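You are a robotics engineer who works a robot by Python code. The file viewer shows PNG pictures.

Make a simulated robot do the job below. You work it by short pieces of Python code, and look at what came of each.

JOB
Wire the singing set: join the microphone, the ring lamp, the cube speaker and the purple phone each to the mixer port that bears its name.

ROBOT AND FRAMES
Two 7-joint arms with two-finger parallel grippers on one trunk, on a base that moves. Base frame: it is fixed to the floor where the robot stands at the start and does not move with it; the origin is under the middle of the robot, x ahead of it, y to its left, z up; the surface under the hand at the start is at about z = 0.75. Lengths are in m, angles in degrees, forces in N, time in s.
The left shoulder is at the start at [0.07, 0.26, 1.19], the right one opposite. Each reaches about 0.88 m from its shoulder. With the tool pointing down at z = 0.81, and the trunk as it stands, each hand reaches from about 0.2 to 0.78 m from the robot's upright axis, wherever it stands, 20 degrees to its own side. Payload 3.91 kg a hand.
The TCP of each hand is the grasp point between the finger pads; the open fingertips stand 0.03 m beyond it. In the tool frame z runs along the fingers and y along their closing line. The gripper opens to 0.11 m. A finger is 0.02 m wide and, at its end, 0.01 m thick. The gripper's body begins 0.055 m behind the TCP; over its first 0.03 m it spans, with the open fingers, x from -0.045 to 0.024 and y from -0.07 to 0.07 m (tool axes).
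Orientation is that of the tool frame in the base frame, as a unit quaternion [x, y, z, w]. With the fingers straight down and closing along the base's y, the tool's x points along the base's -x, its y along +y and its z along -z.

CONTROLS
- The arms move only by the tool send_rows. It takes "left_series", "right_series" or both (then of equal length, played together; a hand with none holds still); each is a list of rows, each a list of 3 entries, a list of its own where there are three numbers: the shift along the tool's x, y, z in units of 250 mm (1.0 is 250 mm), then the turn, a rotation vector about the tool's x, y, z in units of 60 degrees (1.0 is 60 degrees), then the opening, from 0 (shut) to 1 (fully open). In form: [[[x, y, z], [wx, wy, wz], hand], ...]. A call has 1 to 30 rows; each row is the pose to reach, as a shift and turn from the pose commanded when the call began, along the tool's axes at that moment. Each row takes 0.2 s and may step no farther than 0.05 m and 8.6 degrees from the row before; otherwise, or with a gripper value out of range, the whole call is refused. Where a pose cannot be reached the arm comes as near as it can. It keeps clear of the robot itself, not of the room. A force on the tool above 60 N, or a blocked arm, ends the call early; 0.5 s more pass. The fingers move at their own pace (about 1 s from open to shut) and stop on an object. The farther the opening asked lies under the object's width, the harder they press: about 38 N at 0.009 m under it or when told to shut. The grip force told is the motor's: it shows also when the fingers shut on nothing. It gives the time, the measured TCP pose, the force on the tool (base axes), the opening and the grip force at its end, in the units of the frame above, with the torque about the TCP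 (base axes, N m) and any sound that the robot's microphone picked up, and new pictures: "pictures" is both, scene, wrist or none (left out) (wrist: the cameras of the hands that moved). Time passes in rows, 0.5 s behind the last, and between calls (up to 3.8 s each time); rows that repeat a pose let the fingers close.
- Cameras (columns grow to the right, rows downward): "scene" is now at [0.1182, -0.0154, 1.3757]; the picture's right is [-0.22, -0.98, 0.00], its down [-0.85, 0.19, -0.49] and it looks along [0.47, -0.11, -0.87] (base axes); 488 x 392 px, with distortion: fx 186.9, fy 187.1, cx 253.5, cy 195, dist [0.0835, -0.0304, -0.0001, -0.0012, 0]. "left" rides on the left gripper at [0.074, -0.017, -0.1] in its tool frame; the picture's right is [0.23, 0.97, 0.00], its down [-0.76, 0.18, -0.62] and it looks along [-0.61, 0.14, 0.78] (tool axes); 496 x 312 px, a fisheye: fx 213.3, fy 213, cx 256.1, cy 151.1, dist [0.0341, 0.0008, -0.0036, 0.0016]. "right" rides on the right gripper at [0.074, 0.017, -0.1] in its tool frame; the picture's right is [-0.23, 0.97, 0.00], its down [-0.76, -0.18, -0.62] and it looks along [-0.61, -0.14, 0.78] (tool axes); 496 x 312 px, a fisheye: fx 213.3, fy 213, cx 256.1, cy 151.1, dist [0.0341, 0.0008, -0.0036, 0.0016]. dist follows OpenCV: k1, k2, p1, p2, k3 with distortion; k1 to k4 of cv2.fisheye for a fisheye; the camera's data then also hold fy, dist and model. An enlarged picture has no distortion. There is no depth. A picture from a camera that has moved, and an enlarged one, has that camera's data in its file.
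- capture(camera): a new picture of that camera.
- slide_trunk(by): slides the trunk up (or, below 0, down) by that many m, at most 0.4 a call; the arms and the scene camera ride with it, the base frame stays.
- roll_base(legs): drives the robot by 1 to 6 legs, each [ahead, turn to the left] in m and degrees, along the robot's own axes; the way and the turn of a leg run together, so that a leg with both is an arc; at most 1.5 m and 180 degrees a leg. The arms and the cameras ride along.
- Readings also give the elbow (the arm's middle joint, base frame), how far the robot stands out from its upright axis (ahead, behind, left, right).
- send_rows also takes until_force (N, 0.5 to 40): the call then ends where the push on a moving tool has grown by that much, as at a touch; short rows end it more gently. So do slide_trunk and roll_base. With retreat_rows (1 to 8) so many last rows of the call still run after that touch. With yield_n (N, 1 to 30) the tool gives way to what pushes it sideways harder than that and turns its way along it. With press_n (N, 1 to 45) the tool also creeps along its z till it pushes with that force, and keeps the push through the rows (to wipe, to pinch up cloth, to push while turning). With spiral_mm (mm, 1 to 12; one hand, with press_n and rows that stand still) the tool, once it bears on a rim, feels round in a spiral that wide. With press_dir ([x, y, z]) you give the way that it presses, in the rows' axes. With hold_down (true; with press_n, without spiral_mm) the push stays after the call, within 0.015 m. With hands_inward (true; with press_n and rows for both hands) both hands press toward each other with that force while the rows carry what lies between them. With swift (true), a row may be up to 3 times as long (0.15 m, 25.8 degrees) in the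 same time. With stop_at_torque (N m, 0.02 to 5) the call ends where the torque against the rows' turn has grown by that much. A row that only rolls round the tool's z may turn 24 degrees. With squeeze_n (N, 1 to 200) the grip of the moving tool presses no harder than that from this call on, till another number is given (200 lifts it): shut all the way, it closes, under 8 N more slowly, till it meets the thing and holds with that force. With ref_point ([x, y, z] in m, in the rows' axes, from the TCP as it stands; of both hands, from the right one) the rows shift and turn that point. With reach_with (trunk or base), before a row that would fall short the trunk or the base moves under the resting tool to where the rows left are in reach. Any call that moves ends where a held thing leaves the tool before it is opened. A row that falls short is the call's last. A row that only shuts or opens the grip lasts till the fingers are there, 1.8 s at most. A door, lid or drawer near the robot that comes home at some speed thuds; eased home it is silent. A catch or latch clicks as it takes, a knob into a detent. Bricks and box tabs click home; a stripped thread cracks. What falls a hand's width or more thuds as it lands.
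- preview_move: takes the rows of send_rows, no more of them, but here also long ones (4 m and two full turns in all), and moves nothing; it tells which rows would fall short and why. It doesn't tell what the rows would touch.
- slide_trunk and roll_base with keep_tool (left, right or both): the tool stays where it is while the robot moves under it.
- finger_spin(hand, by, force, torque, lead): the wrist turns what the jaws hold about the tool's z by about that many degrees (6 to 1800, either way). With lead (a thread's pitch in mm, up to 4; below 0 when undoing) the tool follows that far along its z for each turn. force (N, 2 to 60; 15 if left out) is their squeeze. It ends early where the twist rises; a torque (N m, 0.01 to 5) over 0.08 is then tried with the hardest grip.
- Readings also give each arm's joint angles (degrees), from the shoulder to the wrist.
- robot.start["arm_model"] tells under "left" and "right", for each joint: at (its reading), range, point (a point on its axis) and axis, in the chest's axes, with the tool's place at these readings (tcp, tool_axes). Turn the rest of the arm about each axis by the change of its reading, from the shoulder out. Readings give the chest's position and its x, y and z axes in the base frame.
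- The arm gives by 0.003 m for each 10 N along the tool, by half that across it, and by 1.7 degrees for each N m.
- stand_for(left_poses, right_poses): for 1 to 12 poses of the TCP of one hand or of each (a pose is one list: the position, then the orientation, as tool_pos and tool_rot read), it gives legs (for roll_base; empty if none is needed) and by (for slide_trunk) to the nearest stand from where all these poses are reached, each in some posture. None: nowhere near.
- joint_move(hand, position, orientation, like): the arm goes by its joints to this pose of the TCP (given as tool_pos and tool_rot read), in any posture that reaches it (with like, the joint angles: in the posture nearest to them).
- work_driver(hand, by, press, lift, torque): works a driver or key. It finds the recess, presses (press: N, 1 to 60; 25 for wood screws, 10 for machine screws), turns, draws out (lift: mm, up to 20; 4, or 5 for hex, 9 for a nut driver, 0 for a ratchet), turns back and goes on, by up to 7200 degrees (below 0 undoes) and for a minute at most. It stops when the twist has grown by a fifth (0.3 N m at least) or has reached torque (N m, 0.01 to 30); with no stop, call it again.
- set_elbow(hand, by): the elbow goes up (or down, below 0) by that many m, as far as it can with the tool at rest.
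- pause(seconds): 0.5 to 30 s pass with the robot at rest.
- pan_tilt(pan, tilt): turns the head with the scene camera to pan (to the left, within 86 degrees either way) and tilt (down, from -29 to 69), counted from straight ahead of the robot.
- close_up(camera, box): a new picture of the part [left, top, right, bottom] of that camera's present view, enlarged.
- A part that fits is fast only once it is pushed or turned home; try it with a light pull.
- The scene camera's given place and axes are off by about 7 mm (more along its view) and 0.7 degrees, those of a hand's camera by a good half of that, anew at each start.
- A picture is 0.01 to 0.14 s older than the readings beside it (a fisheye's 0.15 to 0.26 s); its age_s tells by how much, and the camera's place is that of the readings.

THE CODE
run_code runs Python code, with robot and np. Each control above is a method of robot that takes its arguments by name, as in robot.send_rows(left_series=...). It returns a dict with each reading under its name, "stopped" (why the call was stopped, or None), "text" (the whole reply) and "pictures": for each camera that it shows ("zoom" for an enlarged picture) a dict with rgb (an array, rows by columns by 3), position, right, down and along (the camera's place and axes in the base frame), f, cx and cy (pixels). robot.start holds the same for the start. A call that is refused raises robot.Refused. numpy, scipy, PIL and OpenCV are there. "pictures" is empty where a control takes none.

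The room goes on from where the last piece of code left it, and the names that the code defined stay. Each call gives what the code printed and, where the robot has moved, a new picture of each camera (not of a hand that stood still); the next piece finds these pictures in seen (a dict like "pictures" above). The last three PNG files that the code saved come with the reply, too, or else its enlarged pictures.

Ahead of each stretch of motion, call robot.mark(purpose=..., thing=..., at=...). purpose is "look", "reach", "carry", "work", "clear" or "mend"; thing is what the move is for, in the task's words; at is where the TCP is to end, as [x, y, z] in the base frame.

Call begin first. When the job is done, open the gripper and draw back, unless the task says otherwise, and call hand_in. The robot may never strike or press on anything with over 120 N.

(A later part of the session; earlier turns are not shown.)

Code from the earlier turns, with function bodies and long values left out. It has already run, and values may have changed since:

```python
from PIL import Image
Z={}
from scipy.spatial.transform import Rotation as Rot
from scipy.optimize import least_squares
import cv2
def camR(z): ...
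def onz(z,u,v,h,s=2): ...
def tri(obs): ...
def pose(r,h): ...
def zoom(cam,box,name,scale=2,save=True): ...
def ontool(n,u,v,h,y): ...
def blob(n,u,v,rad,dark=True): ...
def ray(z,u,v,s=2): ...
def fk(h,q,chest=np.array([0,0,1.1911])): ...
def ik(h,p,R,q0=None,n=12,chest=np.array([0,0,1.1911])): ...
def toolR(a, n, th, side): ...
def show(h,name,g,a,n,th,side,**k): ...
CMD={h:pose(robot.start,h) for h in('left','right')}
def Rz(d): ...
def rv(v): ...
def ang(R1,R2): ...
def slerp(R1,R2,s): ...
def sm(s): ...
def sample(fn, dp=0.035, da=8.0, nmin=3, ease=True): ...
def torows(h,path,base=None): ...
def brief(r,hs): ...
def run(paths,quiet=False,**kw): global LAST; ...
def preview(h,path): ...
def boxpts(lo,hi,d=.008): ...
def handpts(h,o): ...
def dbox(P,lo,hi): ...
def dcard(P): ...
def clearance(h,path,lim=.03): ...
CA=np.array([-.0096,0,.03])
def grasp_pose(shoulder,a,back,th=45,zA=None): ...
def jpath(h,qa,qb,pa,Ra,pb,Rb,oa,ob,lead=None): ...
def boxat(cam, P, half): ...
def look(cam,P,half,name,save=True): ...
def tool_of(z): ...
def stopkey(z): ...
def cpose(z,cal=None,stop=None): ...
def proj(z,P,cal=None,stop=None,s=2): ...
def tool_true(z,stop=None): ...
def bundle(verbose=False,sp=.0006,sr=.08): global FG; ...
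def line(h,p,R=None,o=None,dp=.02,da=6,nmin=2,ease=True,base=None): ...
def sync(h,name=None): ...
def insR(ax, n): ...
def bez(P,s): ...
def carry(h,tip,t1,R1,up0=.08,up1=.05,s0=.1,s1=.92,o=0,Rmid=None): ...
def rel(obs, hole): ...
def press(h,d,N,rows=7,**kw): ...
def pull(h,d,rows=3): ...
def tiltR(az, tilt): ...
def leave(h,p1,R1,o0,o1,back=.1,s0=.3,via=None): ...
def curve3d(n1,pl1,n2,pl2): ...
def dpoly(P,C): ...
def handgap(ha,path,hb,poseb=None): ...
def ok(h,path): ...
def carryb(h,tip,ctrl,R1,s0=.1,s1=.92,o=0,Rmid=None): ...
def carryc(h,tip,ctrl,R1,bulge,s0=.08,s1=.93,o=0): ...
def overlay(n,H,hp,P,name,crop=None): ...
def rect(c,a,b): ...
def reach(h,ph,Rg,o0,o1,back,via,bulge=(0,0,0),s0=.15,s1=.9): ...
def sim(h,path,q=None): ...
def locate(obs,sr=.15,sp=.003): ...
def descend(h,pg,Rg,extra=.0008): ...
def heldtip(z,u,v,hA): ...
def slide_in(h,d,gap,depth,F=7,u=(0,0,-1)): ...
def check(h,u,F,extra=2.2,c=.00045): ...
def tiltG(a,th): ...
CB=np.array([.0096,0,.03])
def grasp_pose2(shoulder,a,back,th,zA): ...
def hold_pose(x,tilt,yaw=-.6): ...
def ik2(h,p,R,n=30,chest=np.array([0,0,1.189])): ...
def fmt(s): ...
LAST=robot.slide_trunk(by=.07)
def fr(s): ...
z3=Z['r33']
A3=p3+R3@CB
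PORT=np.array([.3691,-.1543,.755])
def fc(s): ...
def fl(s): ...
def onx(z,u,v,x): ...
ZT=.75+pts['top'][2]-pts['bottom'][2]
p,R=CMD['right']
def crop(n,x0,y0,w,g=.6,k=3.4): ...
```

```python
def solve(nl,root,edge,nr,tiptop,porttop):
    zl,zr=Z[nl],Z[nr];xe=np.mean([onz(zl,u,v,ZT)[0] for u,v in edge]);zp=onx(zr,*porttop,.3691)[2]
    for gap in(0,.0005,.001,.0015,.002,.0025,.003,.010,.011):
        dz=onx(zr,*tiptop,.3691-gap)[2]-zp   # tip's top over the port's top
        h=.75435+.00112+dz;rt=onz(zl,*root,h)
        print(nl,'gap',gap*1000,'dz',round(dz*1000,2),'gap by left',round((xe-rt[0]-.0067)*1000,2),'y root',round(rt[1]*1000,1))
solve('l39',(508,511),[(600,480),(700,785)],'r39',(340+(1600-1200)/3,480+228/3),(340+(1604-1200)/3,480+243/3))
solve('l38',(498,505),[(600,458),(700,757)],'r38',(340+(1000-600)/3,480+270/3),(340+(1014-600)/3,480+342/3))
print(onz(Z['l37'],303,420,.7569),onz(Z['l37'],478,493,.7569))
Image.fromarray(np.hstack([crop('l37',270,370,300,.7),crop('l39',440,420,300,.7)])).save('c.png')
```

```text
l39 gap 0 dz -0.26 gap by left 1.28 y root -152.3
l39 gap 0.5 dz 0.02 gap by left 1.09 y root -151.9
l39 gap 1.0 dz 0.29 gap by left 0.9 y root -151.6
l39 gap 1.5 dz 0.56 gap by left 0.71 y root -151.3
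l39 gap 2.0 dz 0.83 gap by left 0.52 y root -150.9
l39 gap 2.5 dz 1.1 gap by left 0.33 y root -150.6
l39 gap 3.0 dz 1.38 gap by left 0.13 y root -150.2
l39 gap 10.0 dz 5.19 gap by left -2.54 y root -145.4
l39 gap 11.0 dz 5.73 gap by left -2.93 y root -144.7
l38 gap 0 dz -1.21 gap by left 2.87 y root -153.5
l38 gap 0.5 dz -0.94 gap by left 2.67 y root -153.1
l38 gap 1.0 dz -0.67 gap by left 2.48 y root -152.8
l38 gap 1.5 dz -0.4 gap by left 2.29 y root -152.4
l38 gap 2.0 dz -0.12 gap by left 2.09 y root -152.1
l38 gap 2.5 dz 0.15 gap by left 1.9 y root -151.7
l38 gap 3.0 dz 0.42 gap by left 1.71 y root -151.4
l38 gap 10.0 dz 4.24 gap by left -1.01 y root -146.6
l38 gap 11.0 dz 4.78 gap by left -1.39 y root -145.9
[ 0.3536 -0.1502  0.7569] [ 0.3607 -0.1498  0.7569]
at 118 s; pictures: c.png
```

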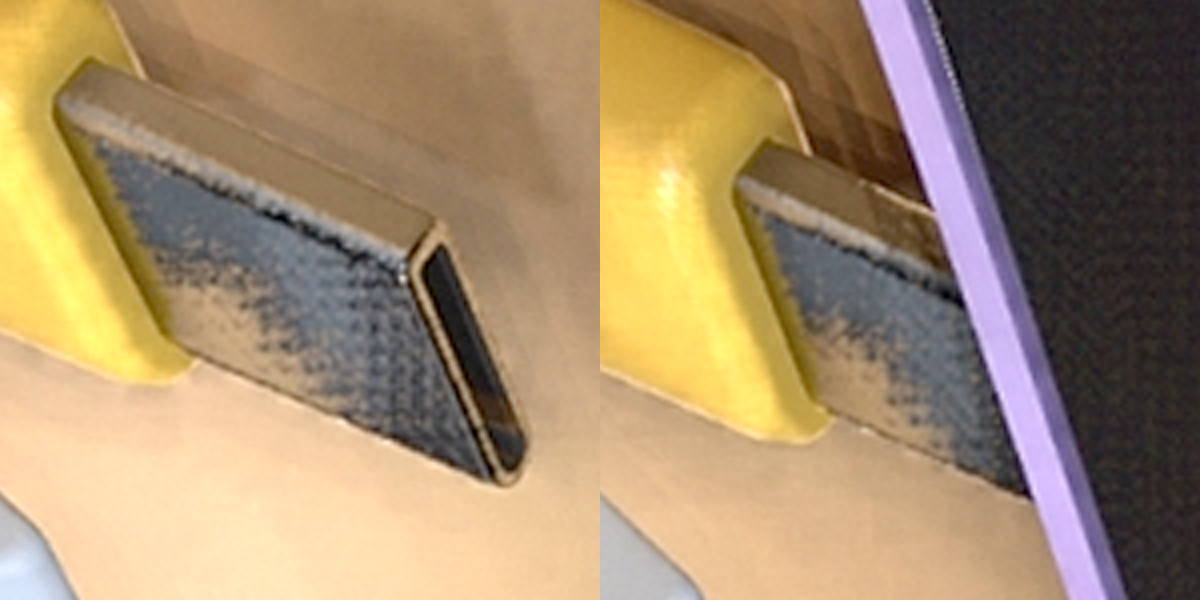

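```python
r=press('right',[1,-.005,0],15,rows=3,spiral_mm=1.5)
look('right',PORT+[-.004,0,.002],24,'r40');look('left',PORT+[-.004,0,0],24,'l40')
```

```text
right t 124.2 p [ 0.3517 -0.1533  0.7865] off [0. 0. 0.] 0.0 F [-1.0, 0.7, 1.5] T [0.04, 0.03, 0.0] open 0.0091 grip 37.8 q [0.6, 23.2, -44.6, 124.6, -6.7, -95.0, 57.4] elb [0.0949, -0.3889, 0.9022]
  stopped: stopped in row 3 (right hand): it sank and bears again, or is held from two sides; the commanded pose is now the measured one {'left_mean force': [5.4, 0.55, 18.0], 'left_still pressing with': 18, 'right_mean force': [-8.87, -0.01, 1.49], "right joints allow a turn about the tool's z of": [120.0, -240.0], 'the right tool went since the first touch': [0.0106, -0.0002, 0.0027], 'stopped in row 3 (right hand)': 'it sank and bears again, or is held from two sides; the commanded pose is now the measured one'} | chest [-0.0012, -0.0004, 1.2562]
  > left_mean force: [5.4, 0.55, 18.0]
  > left_still pressing with: 18
  > right_mean force: [-8.87, -0.01, 1.49]
  > right joints allow a turn about the tool's z of: [120.0, -240.0]
  > the right tool went since the first touch: [0.0106, -0.0002, 0.0027]
at 124 s; pictures: scene, right, r40.png, l40.png
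```

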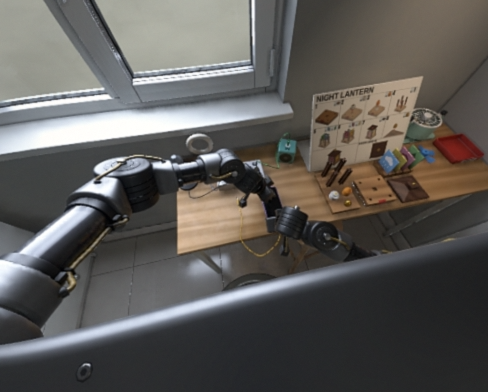

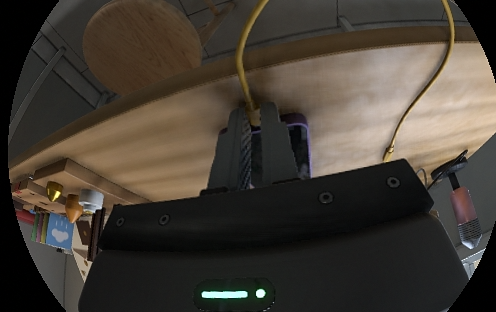

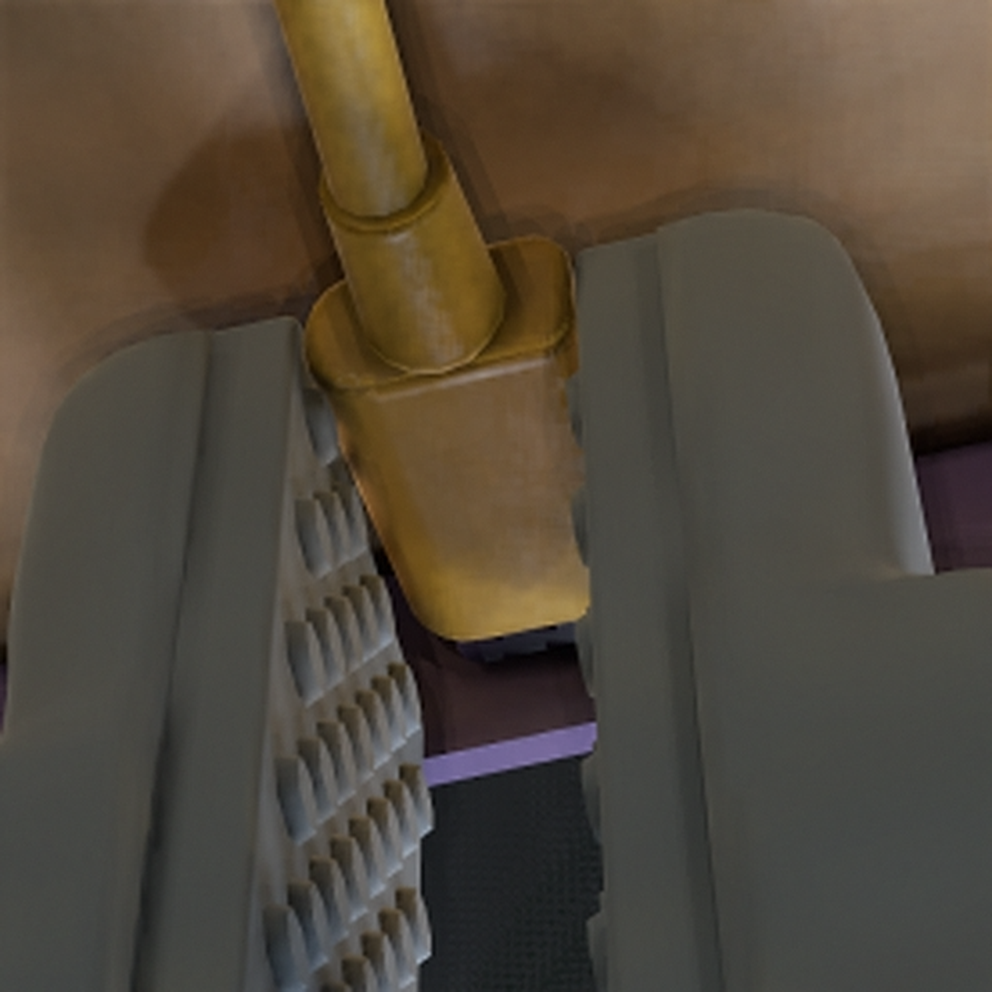

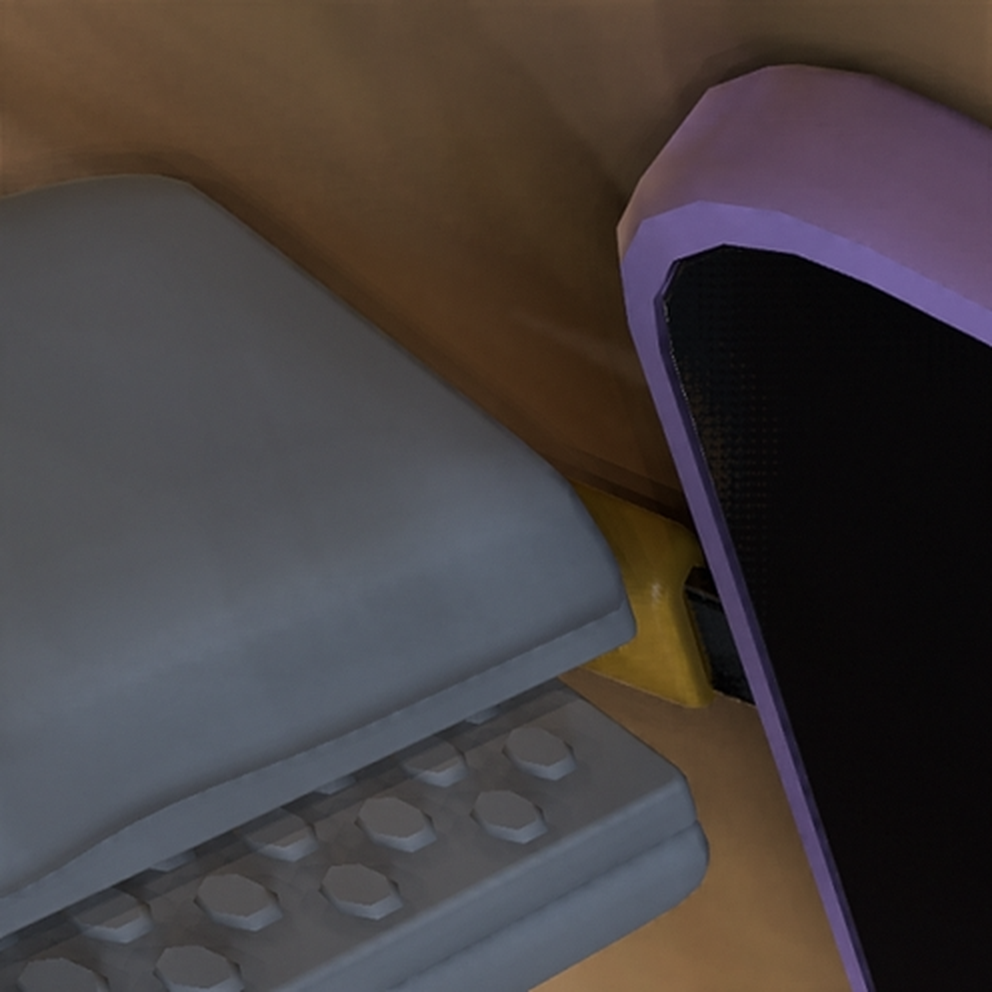

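```python
print(LAST['right_tool_rot'],np.degrees(Rot.from_matrix(tool_true(Z['r40'])[1]@tool_true(Z['r39'])[1].T).as_rotvec()),tool_true(Z['r40'])[0]-tool_true(Z['r39'])[0])
for n,e in(('l39',[(600,480),(700,785)]),('l40',[(690,510),(800,830)])):
    print(n,[onz(Z[n],u,v,ZT) for u,v in e],Z[n]['position'])
look('right',PORT+[0,0,.002],60,'r41');look('left',[.36,-.15,.757],48,'l41');look('scene',[.42,-.12,.755],42,'s41')
```

```text
[0.016, 0.982, -0.012, 0.189] [-0.5647  8.486  -0.1488] [0.0131 0.0012 0.0028]
l39 [array([ 0.3708, -0.1414,  0.7598]), array([ 0.3706, -0.1626,  0.7598])] [ 0.4297 -0.0479  0.8414]
l40 [array([ 0.3747, -0.1403,  0.7598]), array([ 0.375 , -0.1638,  0.7598])] [ 0.4307 -0.0473  0.84  ]
at 124 s; pictures: r41.png, l41.png, s41.png
```

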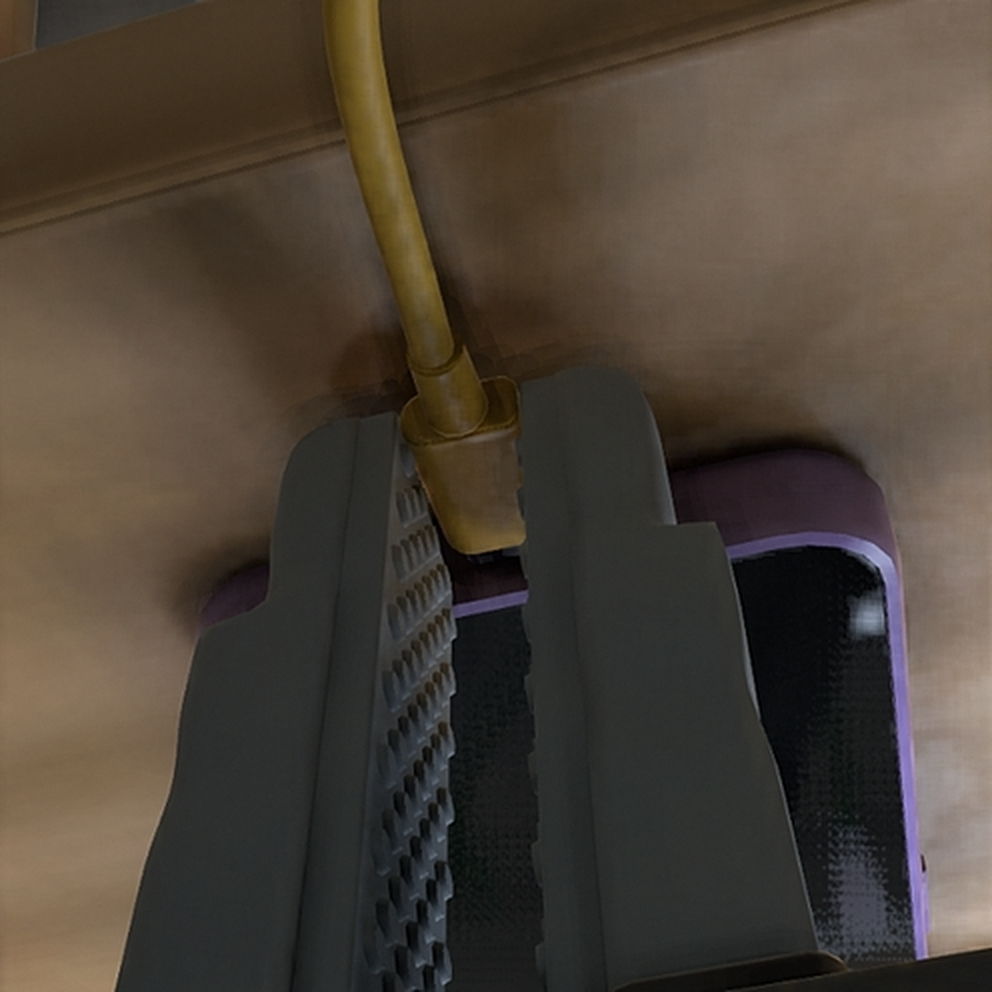

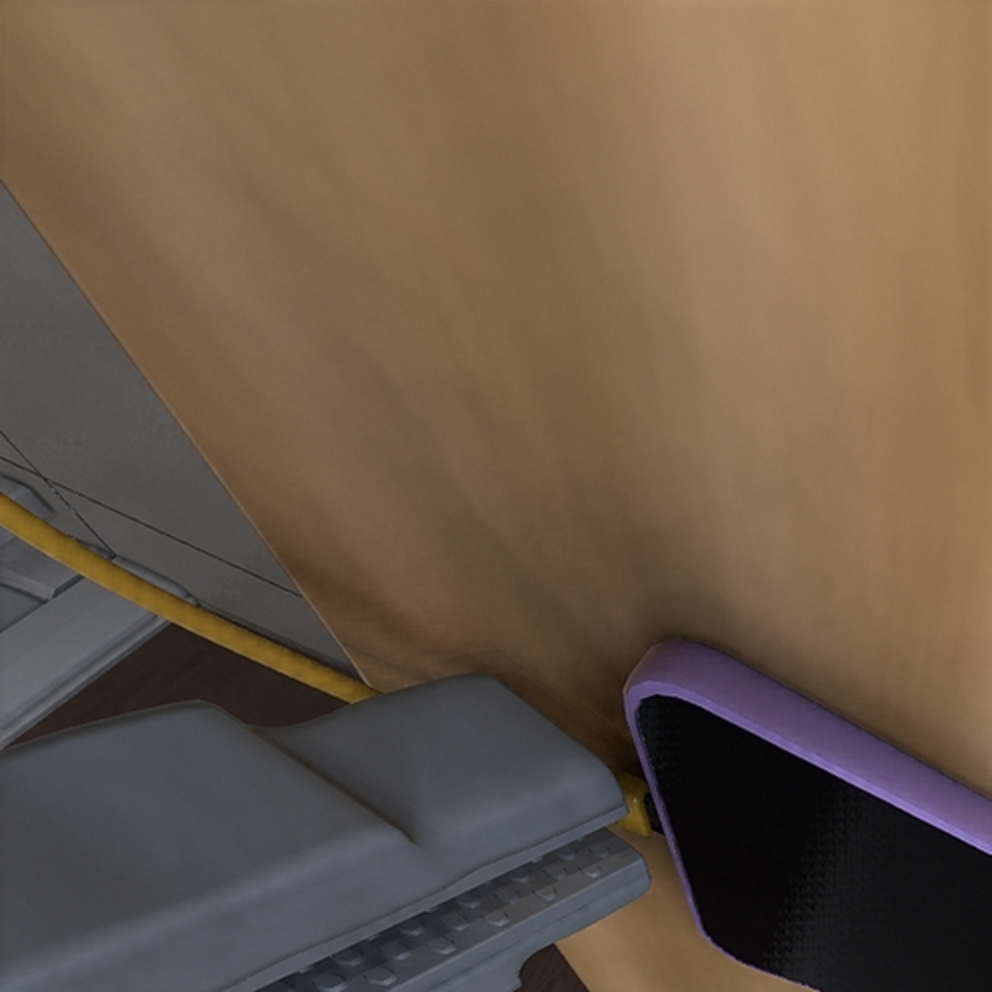

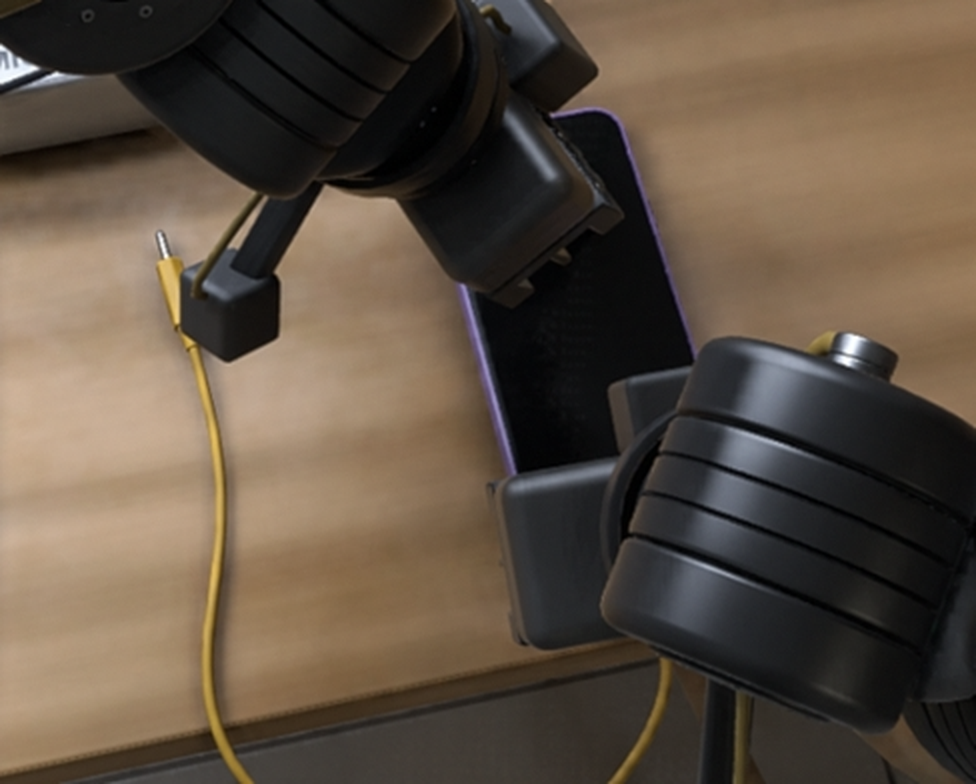

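```python
def intool(n,u,v):
    z=Z[n];o,d=ray(z,u,v);p,R=tool_true(z);return R.T@(o-p),R.T@d
def plugpitch(n,back,front):
    # back top edge lies a known distance from the camera (width of back face fixed by the grip)
    p,R=tool_true(Z[n]);o,d1=intool(n,*back);_,d2=intool(n,*front)
    b=o+d1*D0;s=least_squares(lambda t:np.linalg.norm(o+d2*t[0]-b)-L0,[D0+.016]).x[0];f=o+d2*s
    a=R@(f-b);A=p+R@CB;print(n,'tool pitch',round(np.degrees(np.arcsin(-R[2,2])),2),'plug pitch (tip up +)',round(np.degrees(np.arcsin(a[2]/np.linalg.norm(a))),2),'yaw',round(np.degrees(np.arctan2(a[1],a[0])),2),'back-A',np.round((p+R@b-A)*1000,1),'front-A',np.round((p+R@f-A)*1000,1))
    return b,f
b_=onz(z3,503,484,A3[2]+.0056);f_=onz(z3,580,657,A3[2]+.0056);D0=np.linalg.norm(b_-cpose(z3)[0]);L0=np.linalg.norm(f_-b_);print(D0,L0)
plugpitch('r33',(503,484),(580,657));plugpitch('r37',(378,252),(480,476));plugpitch('r39',(385,272),(483,499));b40,f40=plugpitch('r40',(456,366),(530,629))
zr=Z['r41'];p,R=tool_true(zr);A=p+R@CB;B=p+R@CA;print('A',A,'B',B)
for x in(.372,.375,.378): print(x,[np.round(onx(zr,u,v,x),4) for u,v in((490,597),(690,469),(745,545))])
```

```text
0.1401498720656059 0.01821159493866049
r33 tool pitch 60.33 plug pitch (tip up +) -0.0 yaw -1.65 back-A [-2.7 -0.8  5.6] front-A [15.5 -1.3  5.6]
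r37 tool pitch 59.83 plug pitch (tip up +) -0.24 yaw -0.76 back-A [-2.4  0.8  5.6] front-A [15.8  0.6  5.5]
r39 tool pitch 59.79 plug pitch (tip up +) 0.15 yaw -1.35 back-A [-2.4  0.8  5.7] front-A [15.8  0.3  5.7]
r40 tool pitch 68.22 plug pitch (tip up +) -3.85 yaw -5.24 back-A [-1.9  0.9  5.5] front-A [16.2 -0.7  4.3]
A [ 0.3545 -0.1538  0.755 ] B [ 0.3723 -0.1543  0.7621]
0.372 [array([ 0.372 , -0.1561,  0.7635]), array([ 0.372 , -0.1357,  0.7537]), array([ 0.372 , -0.132 ,  0.7637])]
0.375 [array([ 0.375 , -0.1567,  0.7613]), array([ 0.375 , -0.1358,  0.7513]), array([ 0.375 , -0.132 ,  0.7616])]
0.378 [array([ 0.378 , -0.1573,  0.7592]), array([ 0.378 , -0.1359,  0.7489]), array([ 0.378 , -0.132 ,  0.7594])]
at 124 s; pictures: none, as the robot has not moved
```

```python
zs=Z['s41'];e=[onz(zs,u,v,ZT) for u,v in((627,140),(692,345),(461,290),(512,472))];print(e,np.degrees(np.arctan2(*(e[0]-e[1])[[1,0]])),np.degrees(np.arctan2(*(e[2]-e[3])[[1,0]])))
zs=Z['s30b'];e=[onz(zs,u,v,ZT) for u,v in((586,500),(646,685),(456,520),(508,712))];print(e,np.degrees(np.arctan2(*(e[0]-e[1])[[1,0]])),np.degrees(np.arctan2(*(e[2]-e[3])[[1,0]])))
zr=Z['r40'];p,R=tool_true(zr);A=p+R@CB;bw=p+R@b40;fw=p+R@f40;print('A',A,'back top',bw,'front top',fw)
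for x in(.374,.375,.376): print(x,'top',onx(zr,510,742,x),'port top',onx(zr,520,655,x),'port right',onx(zr,457,648,x),'bottom',onx(zr,955,448,x))
print('root by left',onz(Z['l40'],686,588,.7556),onz(Z['l40'],686,588,.756))
```

```text
[array([ 0.505 , -0.1925,  0.7598]), array([ 0.4207, -0.1919,  0.7598]), array([ 0.4586, -0.1193,  0.7598]), array([ 0.3885, -0.1199,  0.7598])] -0.3797792477678496 0.4647295017580359
[array([ 0.4968, -0.1914,  0.7598]), array([ 0.382 , -0.1901,  0.7598]), array([ 0.4997, -0.1186,  0.7598]), array([ 0.3826, -0.1179,  0.7598])] -0.6478234586477882 -0.336748723256061
A [ 0.3545 -0.1538  0.755 ] back top [ 0.3526 -0.1528  0.7605] front top [ 0.3707 -0.1545  0.7592]
0.374 top [ 0.374  -0.1565  0.7623] port top [ 0.374  -0.1557  0.7579] port right [ 0.374  -0.1584  0.7568] bottom [ 0.374  -0.1361  0.7521]
0.375 top [ 0.375  -0.1567  0.7615] port top [ 0.375  -0.1559  0.7572] port right [ 0.375  -0.1586  0.7561] bottom [ 0.375  -0.1362  0.7513]
0.376 top [ 0.376  -0.1569  0.7608] port top [ 0.376  -0.1561  0.7564] port right [ 0.376  -0.1588  0.7553] bottom [ 0.376  -0.1362  0.7505]
root by left [ 0.3705 -0.1517  0.7556] [ 0.3708 -0.1512  0.756 ]
at 124 s; pictures: none, as the robot has not moved
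```

```python
p,R=tool_true(Z['r40']);CMD['right']=(p,R);G=R.T@(A+[.0015,0,.0027]-p);Gw=p+R@G
R1=tiltG([1,0,0],60);print(np.degrees(Rot.from_matrix(R1@R.T).as_rotvec()))
robot.mark(purpose='mend',thing="USB-C plug (straighten it in the phone's port)",at=(Gw-R1@G).tolist())
path=[(p,R,0)]+[(Gw+np.array([0,-.0010,-.0016])*s-slerp(R,R1,s)@G,slerp(R,R1,s),0) for s in(.15,.35,.55,.75,.9,1)]
r=run({'right':path},squeeze_n=10)
look('right',PORT+[.002,0,.002],24,'r42');look('left',PORT+[0,0,0],24,'l42')
```

```text
[ 0.8682 -8.264   2.1305]
right t 125.9 p [ 0.3482 -0.1555  0.7836] off [ 0.  -0.7 -0.4] 0.42 F [-2.5, 2.0, 0.6] T [0.03, 0.03, 0.02] open 0.0099 grip 12.0 q [17.2, 35.1, -67.9, 125.7, -21.5, -88.2, 93.8] elb [0.1778, -0.4542, 0.9466]
  stopped: None {'left_still pressing with': 18, "right joints allow a turn about the tool's z of": [90.0, -280.0]} | chest [-0.001, -0.0004, 1.2562]
  > left_still pressing with: 18
  > right joints allow a turn about the tool's z of: [90.0, -280.0]
at 126 s; pictures: scene, right, r42.png, l42.png
```

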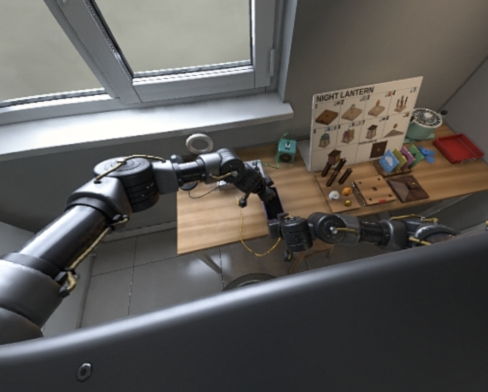

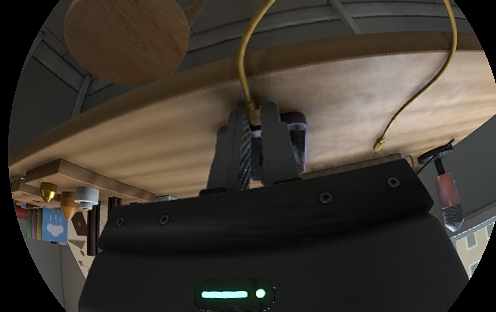

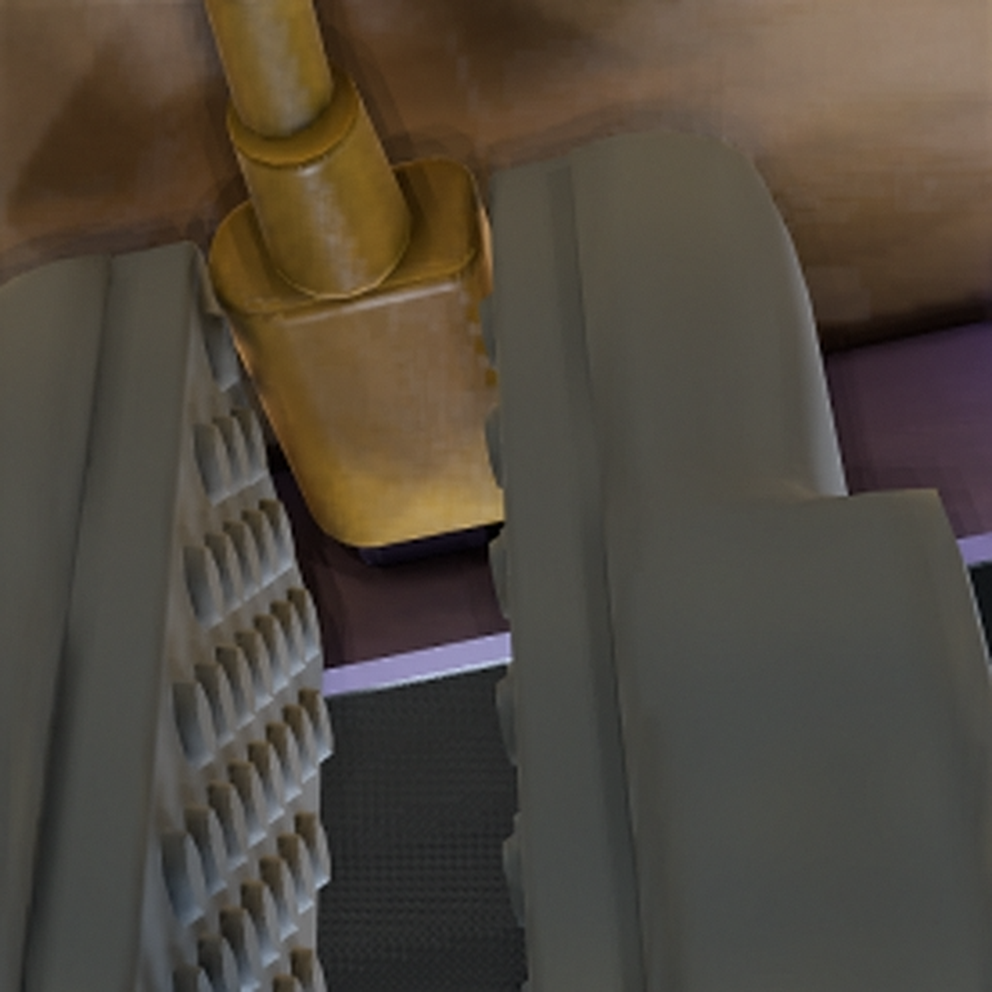

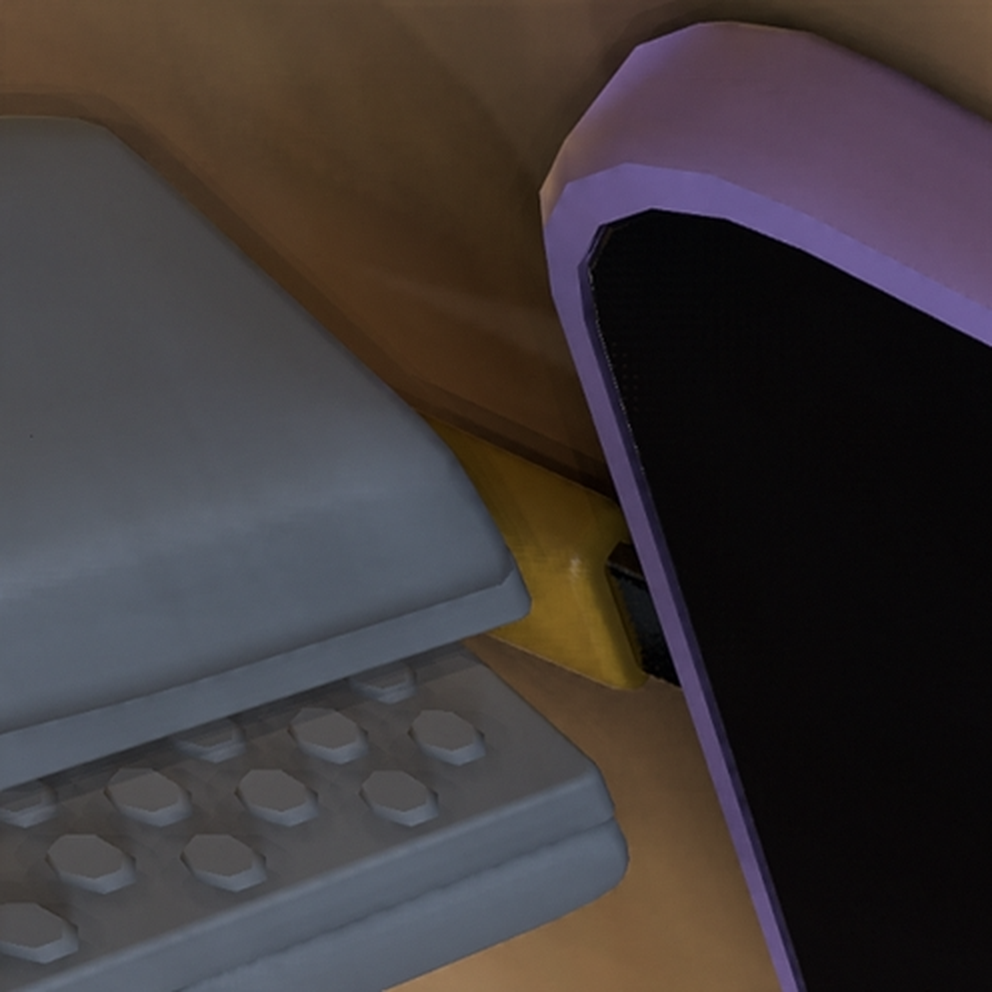

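```python
b42,f42=plugpitch('r42',(362,296),(448,532))
zr=Z['r42'];p,R=tool_true(zr);print('back',p+R@b42,'front',p+R@f42)
x=(p+R@f42)[0]+.0042;print('port top',onx(zr,440,553,x),'port right',onx(zr,364,556,x),'top',onx(zr,420,651,x),'bottom',onx(zr,900,339,x))
```

```text
r42 tool pitch 60.13 plug pitch (tip up +) 0.59 yaw -1.06 back-A [-2.6  0.7  5.4] front-A [15.7  0.3  5.6]
back [ 0.353  -0.156   0.7576] front [ 0.3712 -0.1563  0.7578]
port top [ 0.3754 -0.1573  0.7563] port right [ 0.3754 -0.1606  0.7557] top [ 0.3754 -0.1588  0.7607] bottom [ 0.3754 -0.1364  0.7509]
at 126 s; pictures: none, as the robot has not moved
```

```python
robot.mark(purpose='work',thing="USB-C plug into the purple phone",at=(CMD['right'][0]+[.004,0,0]).tolist())
p,R=CMD['right'];r=run({'right':[(p+[0,.0002,0],R,0)]*2},squeeze_n=200)
r=press('right',[1,0,-.04],19,rows=8)
print(r['left_wrist_force'])
look('right',PORT+[.004,0,.002],24,'r43');look('left',PORT+[0.003,0,0],24,'l43')
```

```text
right t 126.4 p [ 0.3483 -0.1555  0.7836] off [ 0.1 -0.9 -0.4] 0.41 F [-4.6, 0.4, -1.4] T [0.01, 0.19, 0.01] open 0.0093 grip 38.1 q [16.2, 34.6, -66.7, 125.6, -20.7, -88.8, 91.8] elb [0.174, -0.4513, 0.9453]
  stopped: None {'left_still pressing with': 18, "right joints allow a turn about the tool's z of": [90.0, -280.0]} | chest [-0.0012, -0.0005, 1.2562]
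  > left_still pressing with: 18
  > right joints allow a turn about the tool's z of: [90.0, -280.0]
right t 128.4 p [ 0.3527 -0.155   0.7827] off [0. 0. 0.] 0.0 F [-14.8, -0.7, 2.7] T [0.01, 0.31, 0.0] open 0.0093 grip 38.5 q [13.6, 33.5, -62.8, 124.9, -18.8, -88.5, 86.3] elb [0.1623, -0.4445, 0.9392]
  stopped: None {'left_mean force': [8.34, 0.16, 17.7], 'left_still pressing with': 18, 'right_mean force': [-13.51, -0.12, 1.84], "right joints allow a turn about the tool's z of": [100.0, -280.0]} | chest [-0.0038, 0.0001, 1.2564]
  > left_mean force: [8.34, 0.16, 17.7]
  > left_still pressing with: 18
  > right_mean force: [-13.51, -0.12, 1.84]
  > right joints allow a turn about the tool's z of: [100.0, -280.0]
[9.0, -1.2, 17.0]
at 128 s; pictures: scene, right, r43.png, l43.png
```

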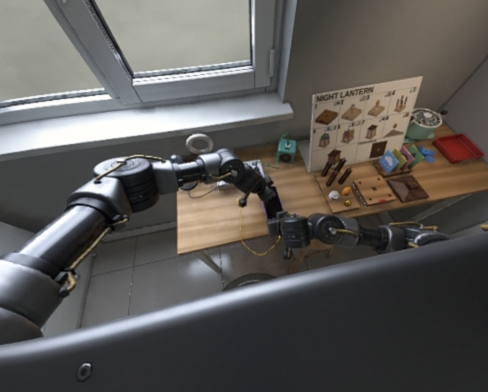

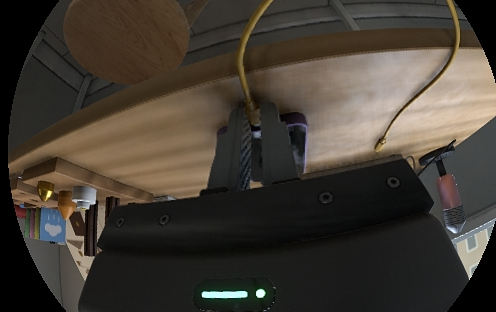

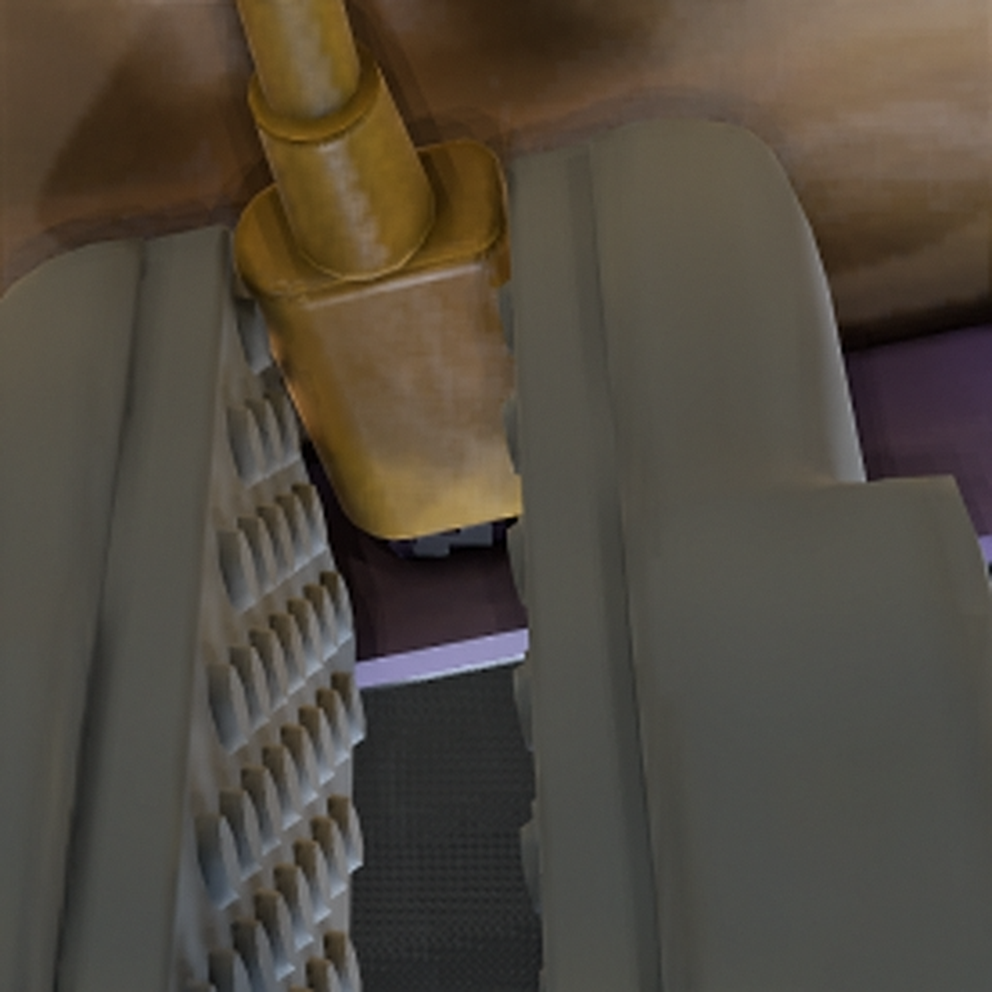

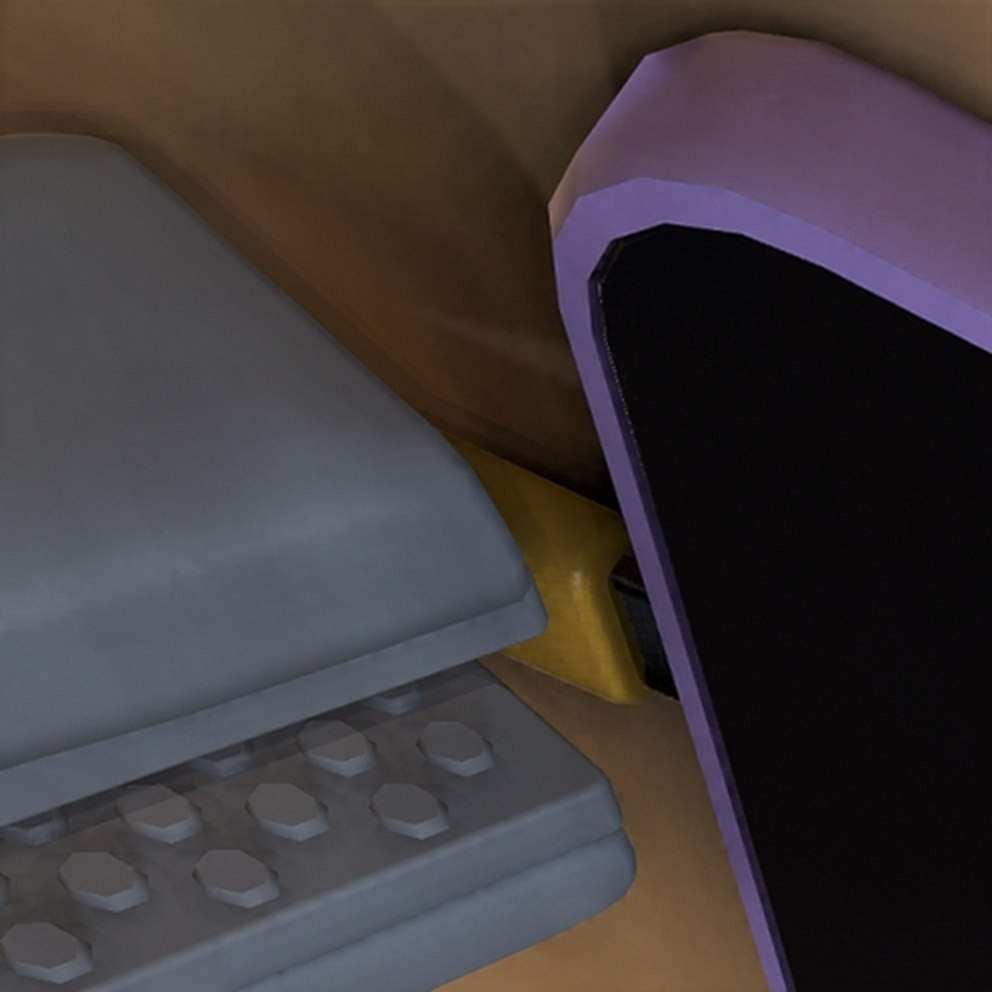

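```python
r=press('left',[0,0,-1],26,rows=4,hold_down=True)
r=press('right',[1,0,-.02],24,rows=8)
print(r['left_wrist_force'])
look('right',PORT+[.008,0,.002],24,'r44');look('left',PORT+[0.006,0,0],24,'l44')
```

```text
left t 129.4 p [ 0.485  -0.1503  0.7926] off [0. 0. 0.] 0.0 F [8.0, 2.7, 28.5] T [-0.1, -0.33, 0.03] open 0.0013 grip 0.0 q [63.5, -4.0, -99.4, 71.5, -40.9, -21.7, 80.0] elb [0.4018, 0.2024, 1.0847]
  stopped: None {'left_mean force': [8.51, 0.96, 24.24], 'left_still pressing with': 26, 'right_mean force': [-13.7, -0.04, 1.13], "left joints allow a turn about the tool's z of": [290.0, -140.0]} | chest [-0.0025, 0.0007, 1.2569]
  > left_mean force: [8.51, 0.96, 24.24]
  > left_still pressing with: 26
  > right_mean force: [-13.7, -0.04, 1.13]
  > left joints allow a turn about the tool's z of: [290.0, -140.0]
right t 131.3 p [ 0.3595 -0.1543  0.7835] off [0. 0. 0.] 0.0 F [-22.8, -0.1, 2.0] T [0.02, 0.62, -0.05] open 0.0093 grip 37.8 q [12.1, 32.4, -59.7, 123.9, -18.0, -87.9, 82.7] elb [0.1516, -0.4409, 0.9325]
  stopped: None {'left_mean force': [11.09, 0.72, 26.01], 'left_still pressing with': 26, 'right_mean force': [-18.05, -0.08, 1.48], "right joints allow a turn about the tool's z of": [120.0, -280.0], 'heard': 'snap'} | chest [-0.0026, 0.0006, 1.2568]
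  > left_mean force: [11.09, 0.72, 26.01]
  > left_still pressing with: 26
  > right_mean force: [-18.05, -0.08, 1.48]
  > right joints allow a turn about the tool's z of: [120.0, -280.0]
  > heard: snap
[14.6, 1.9, 26.0]
at 131 s; pictures: scene, right, r44.png, l44.png
```

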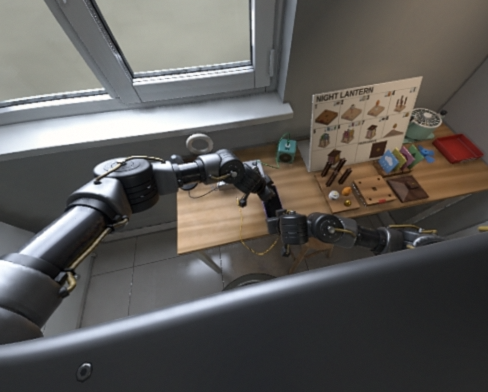

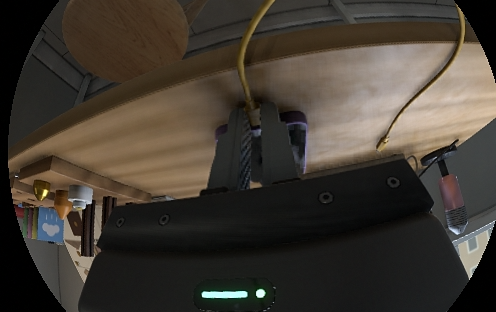

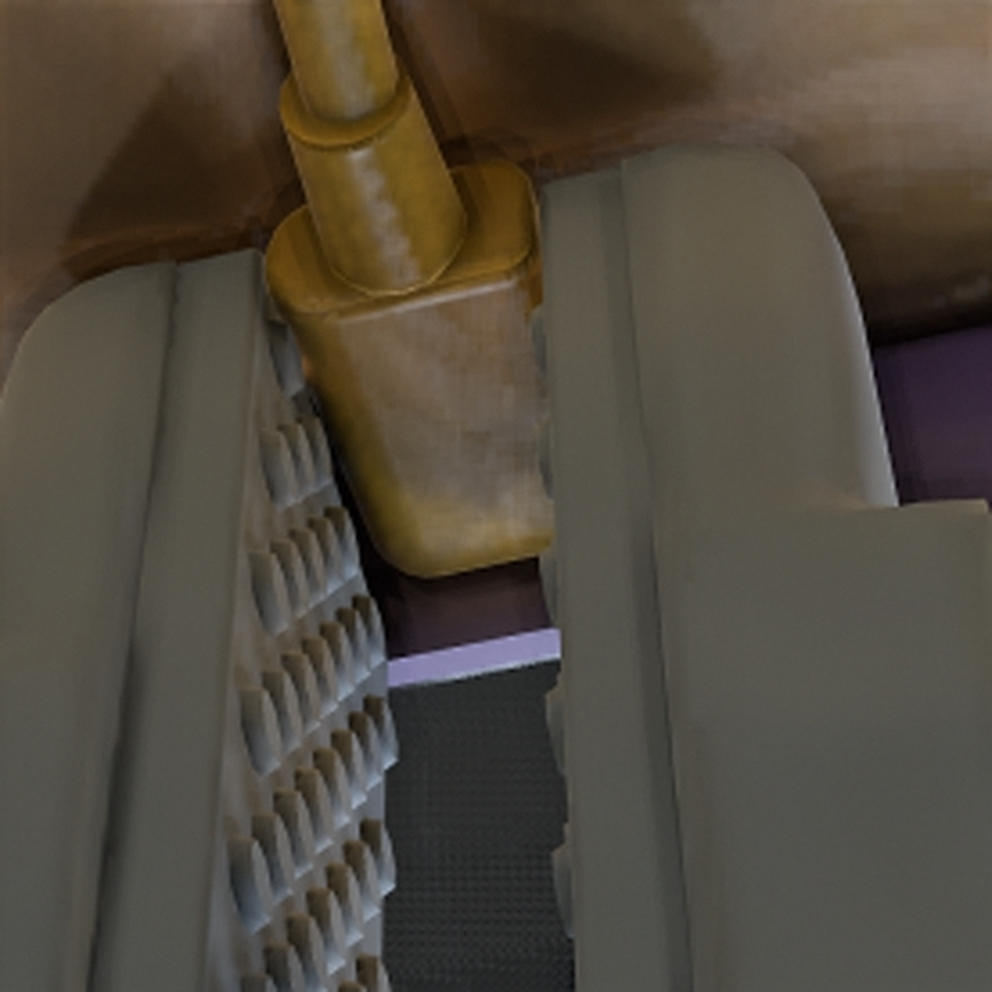

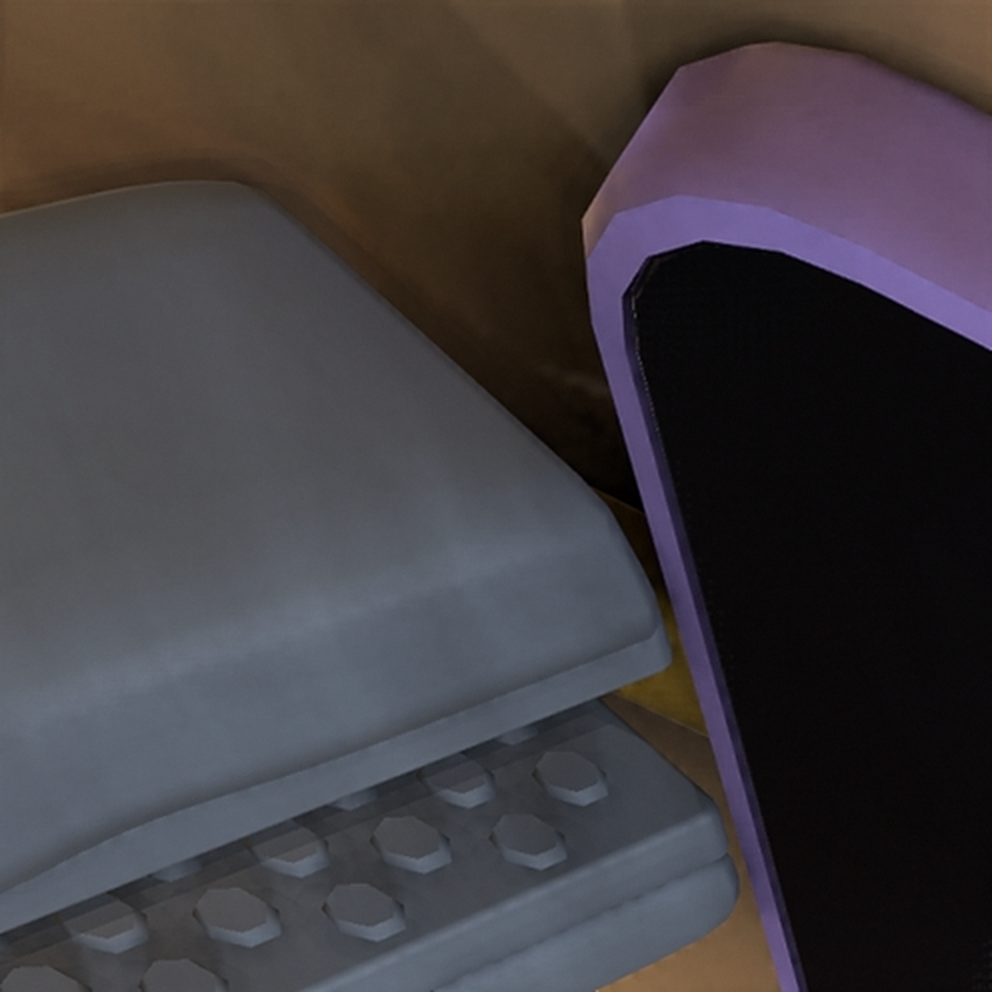

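```python
from PIL import Image
for c in ['scene','left','right']:
    r=robot.capture(camera=c); p=r['pictures'][c]
    Image.fromarray(p['rgb']).resize((p['rgb'].shape[1]*2,p['rgb'].shape[0]*2),Image.LANCZOS).save(f'cap_{c}.png')
```

```text
at 131 s; pictures: cap_scene.png, cap_left.png, cap_right.png
```

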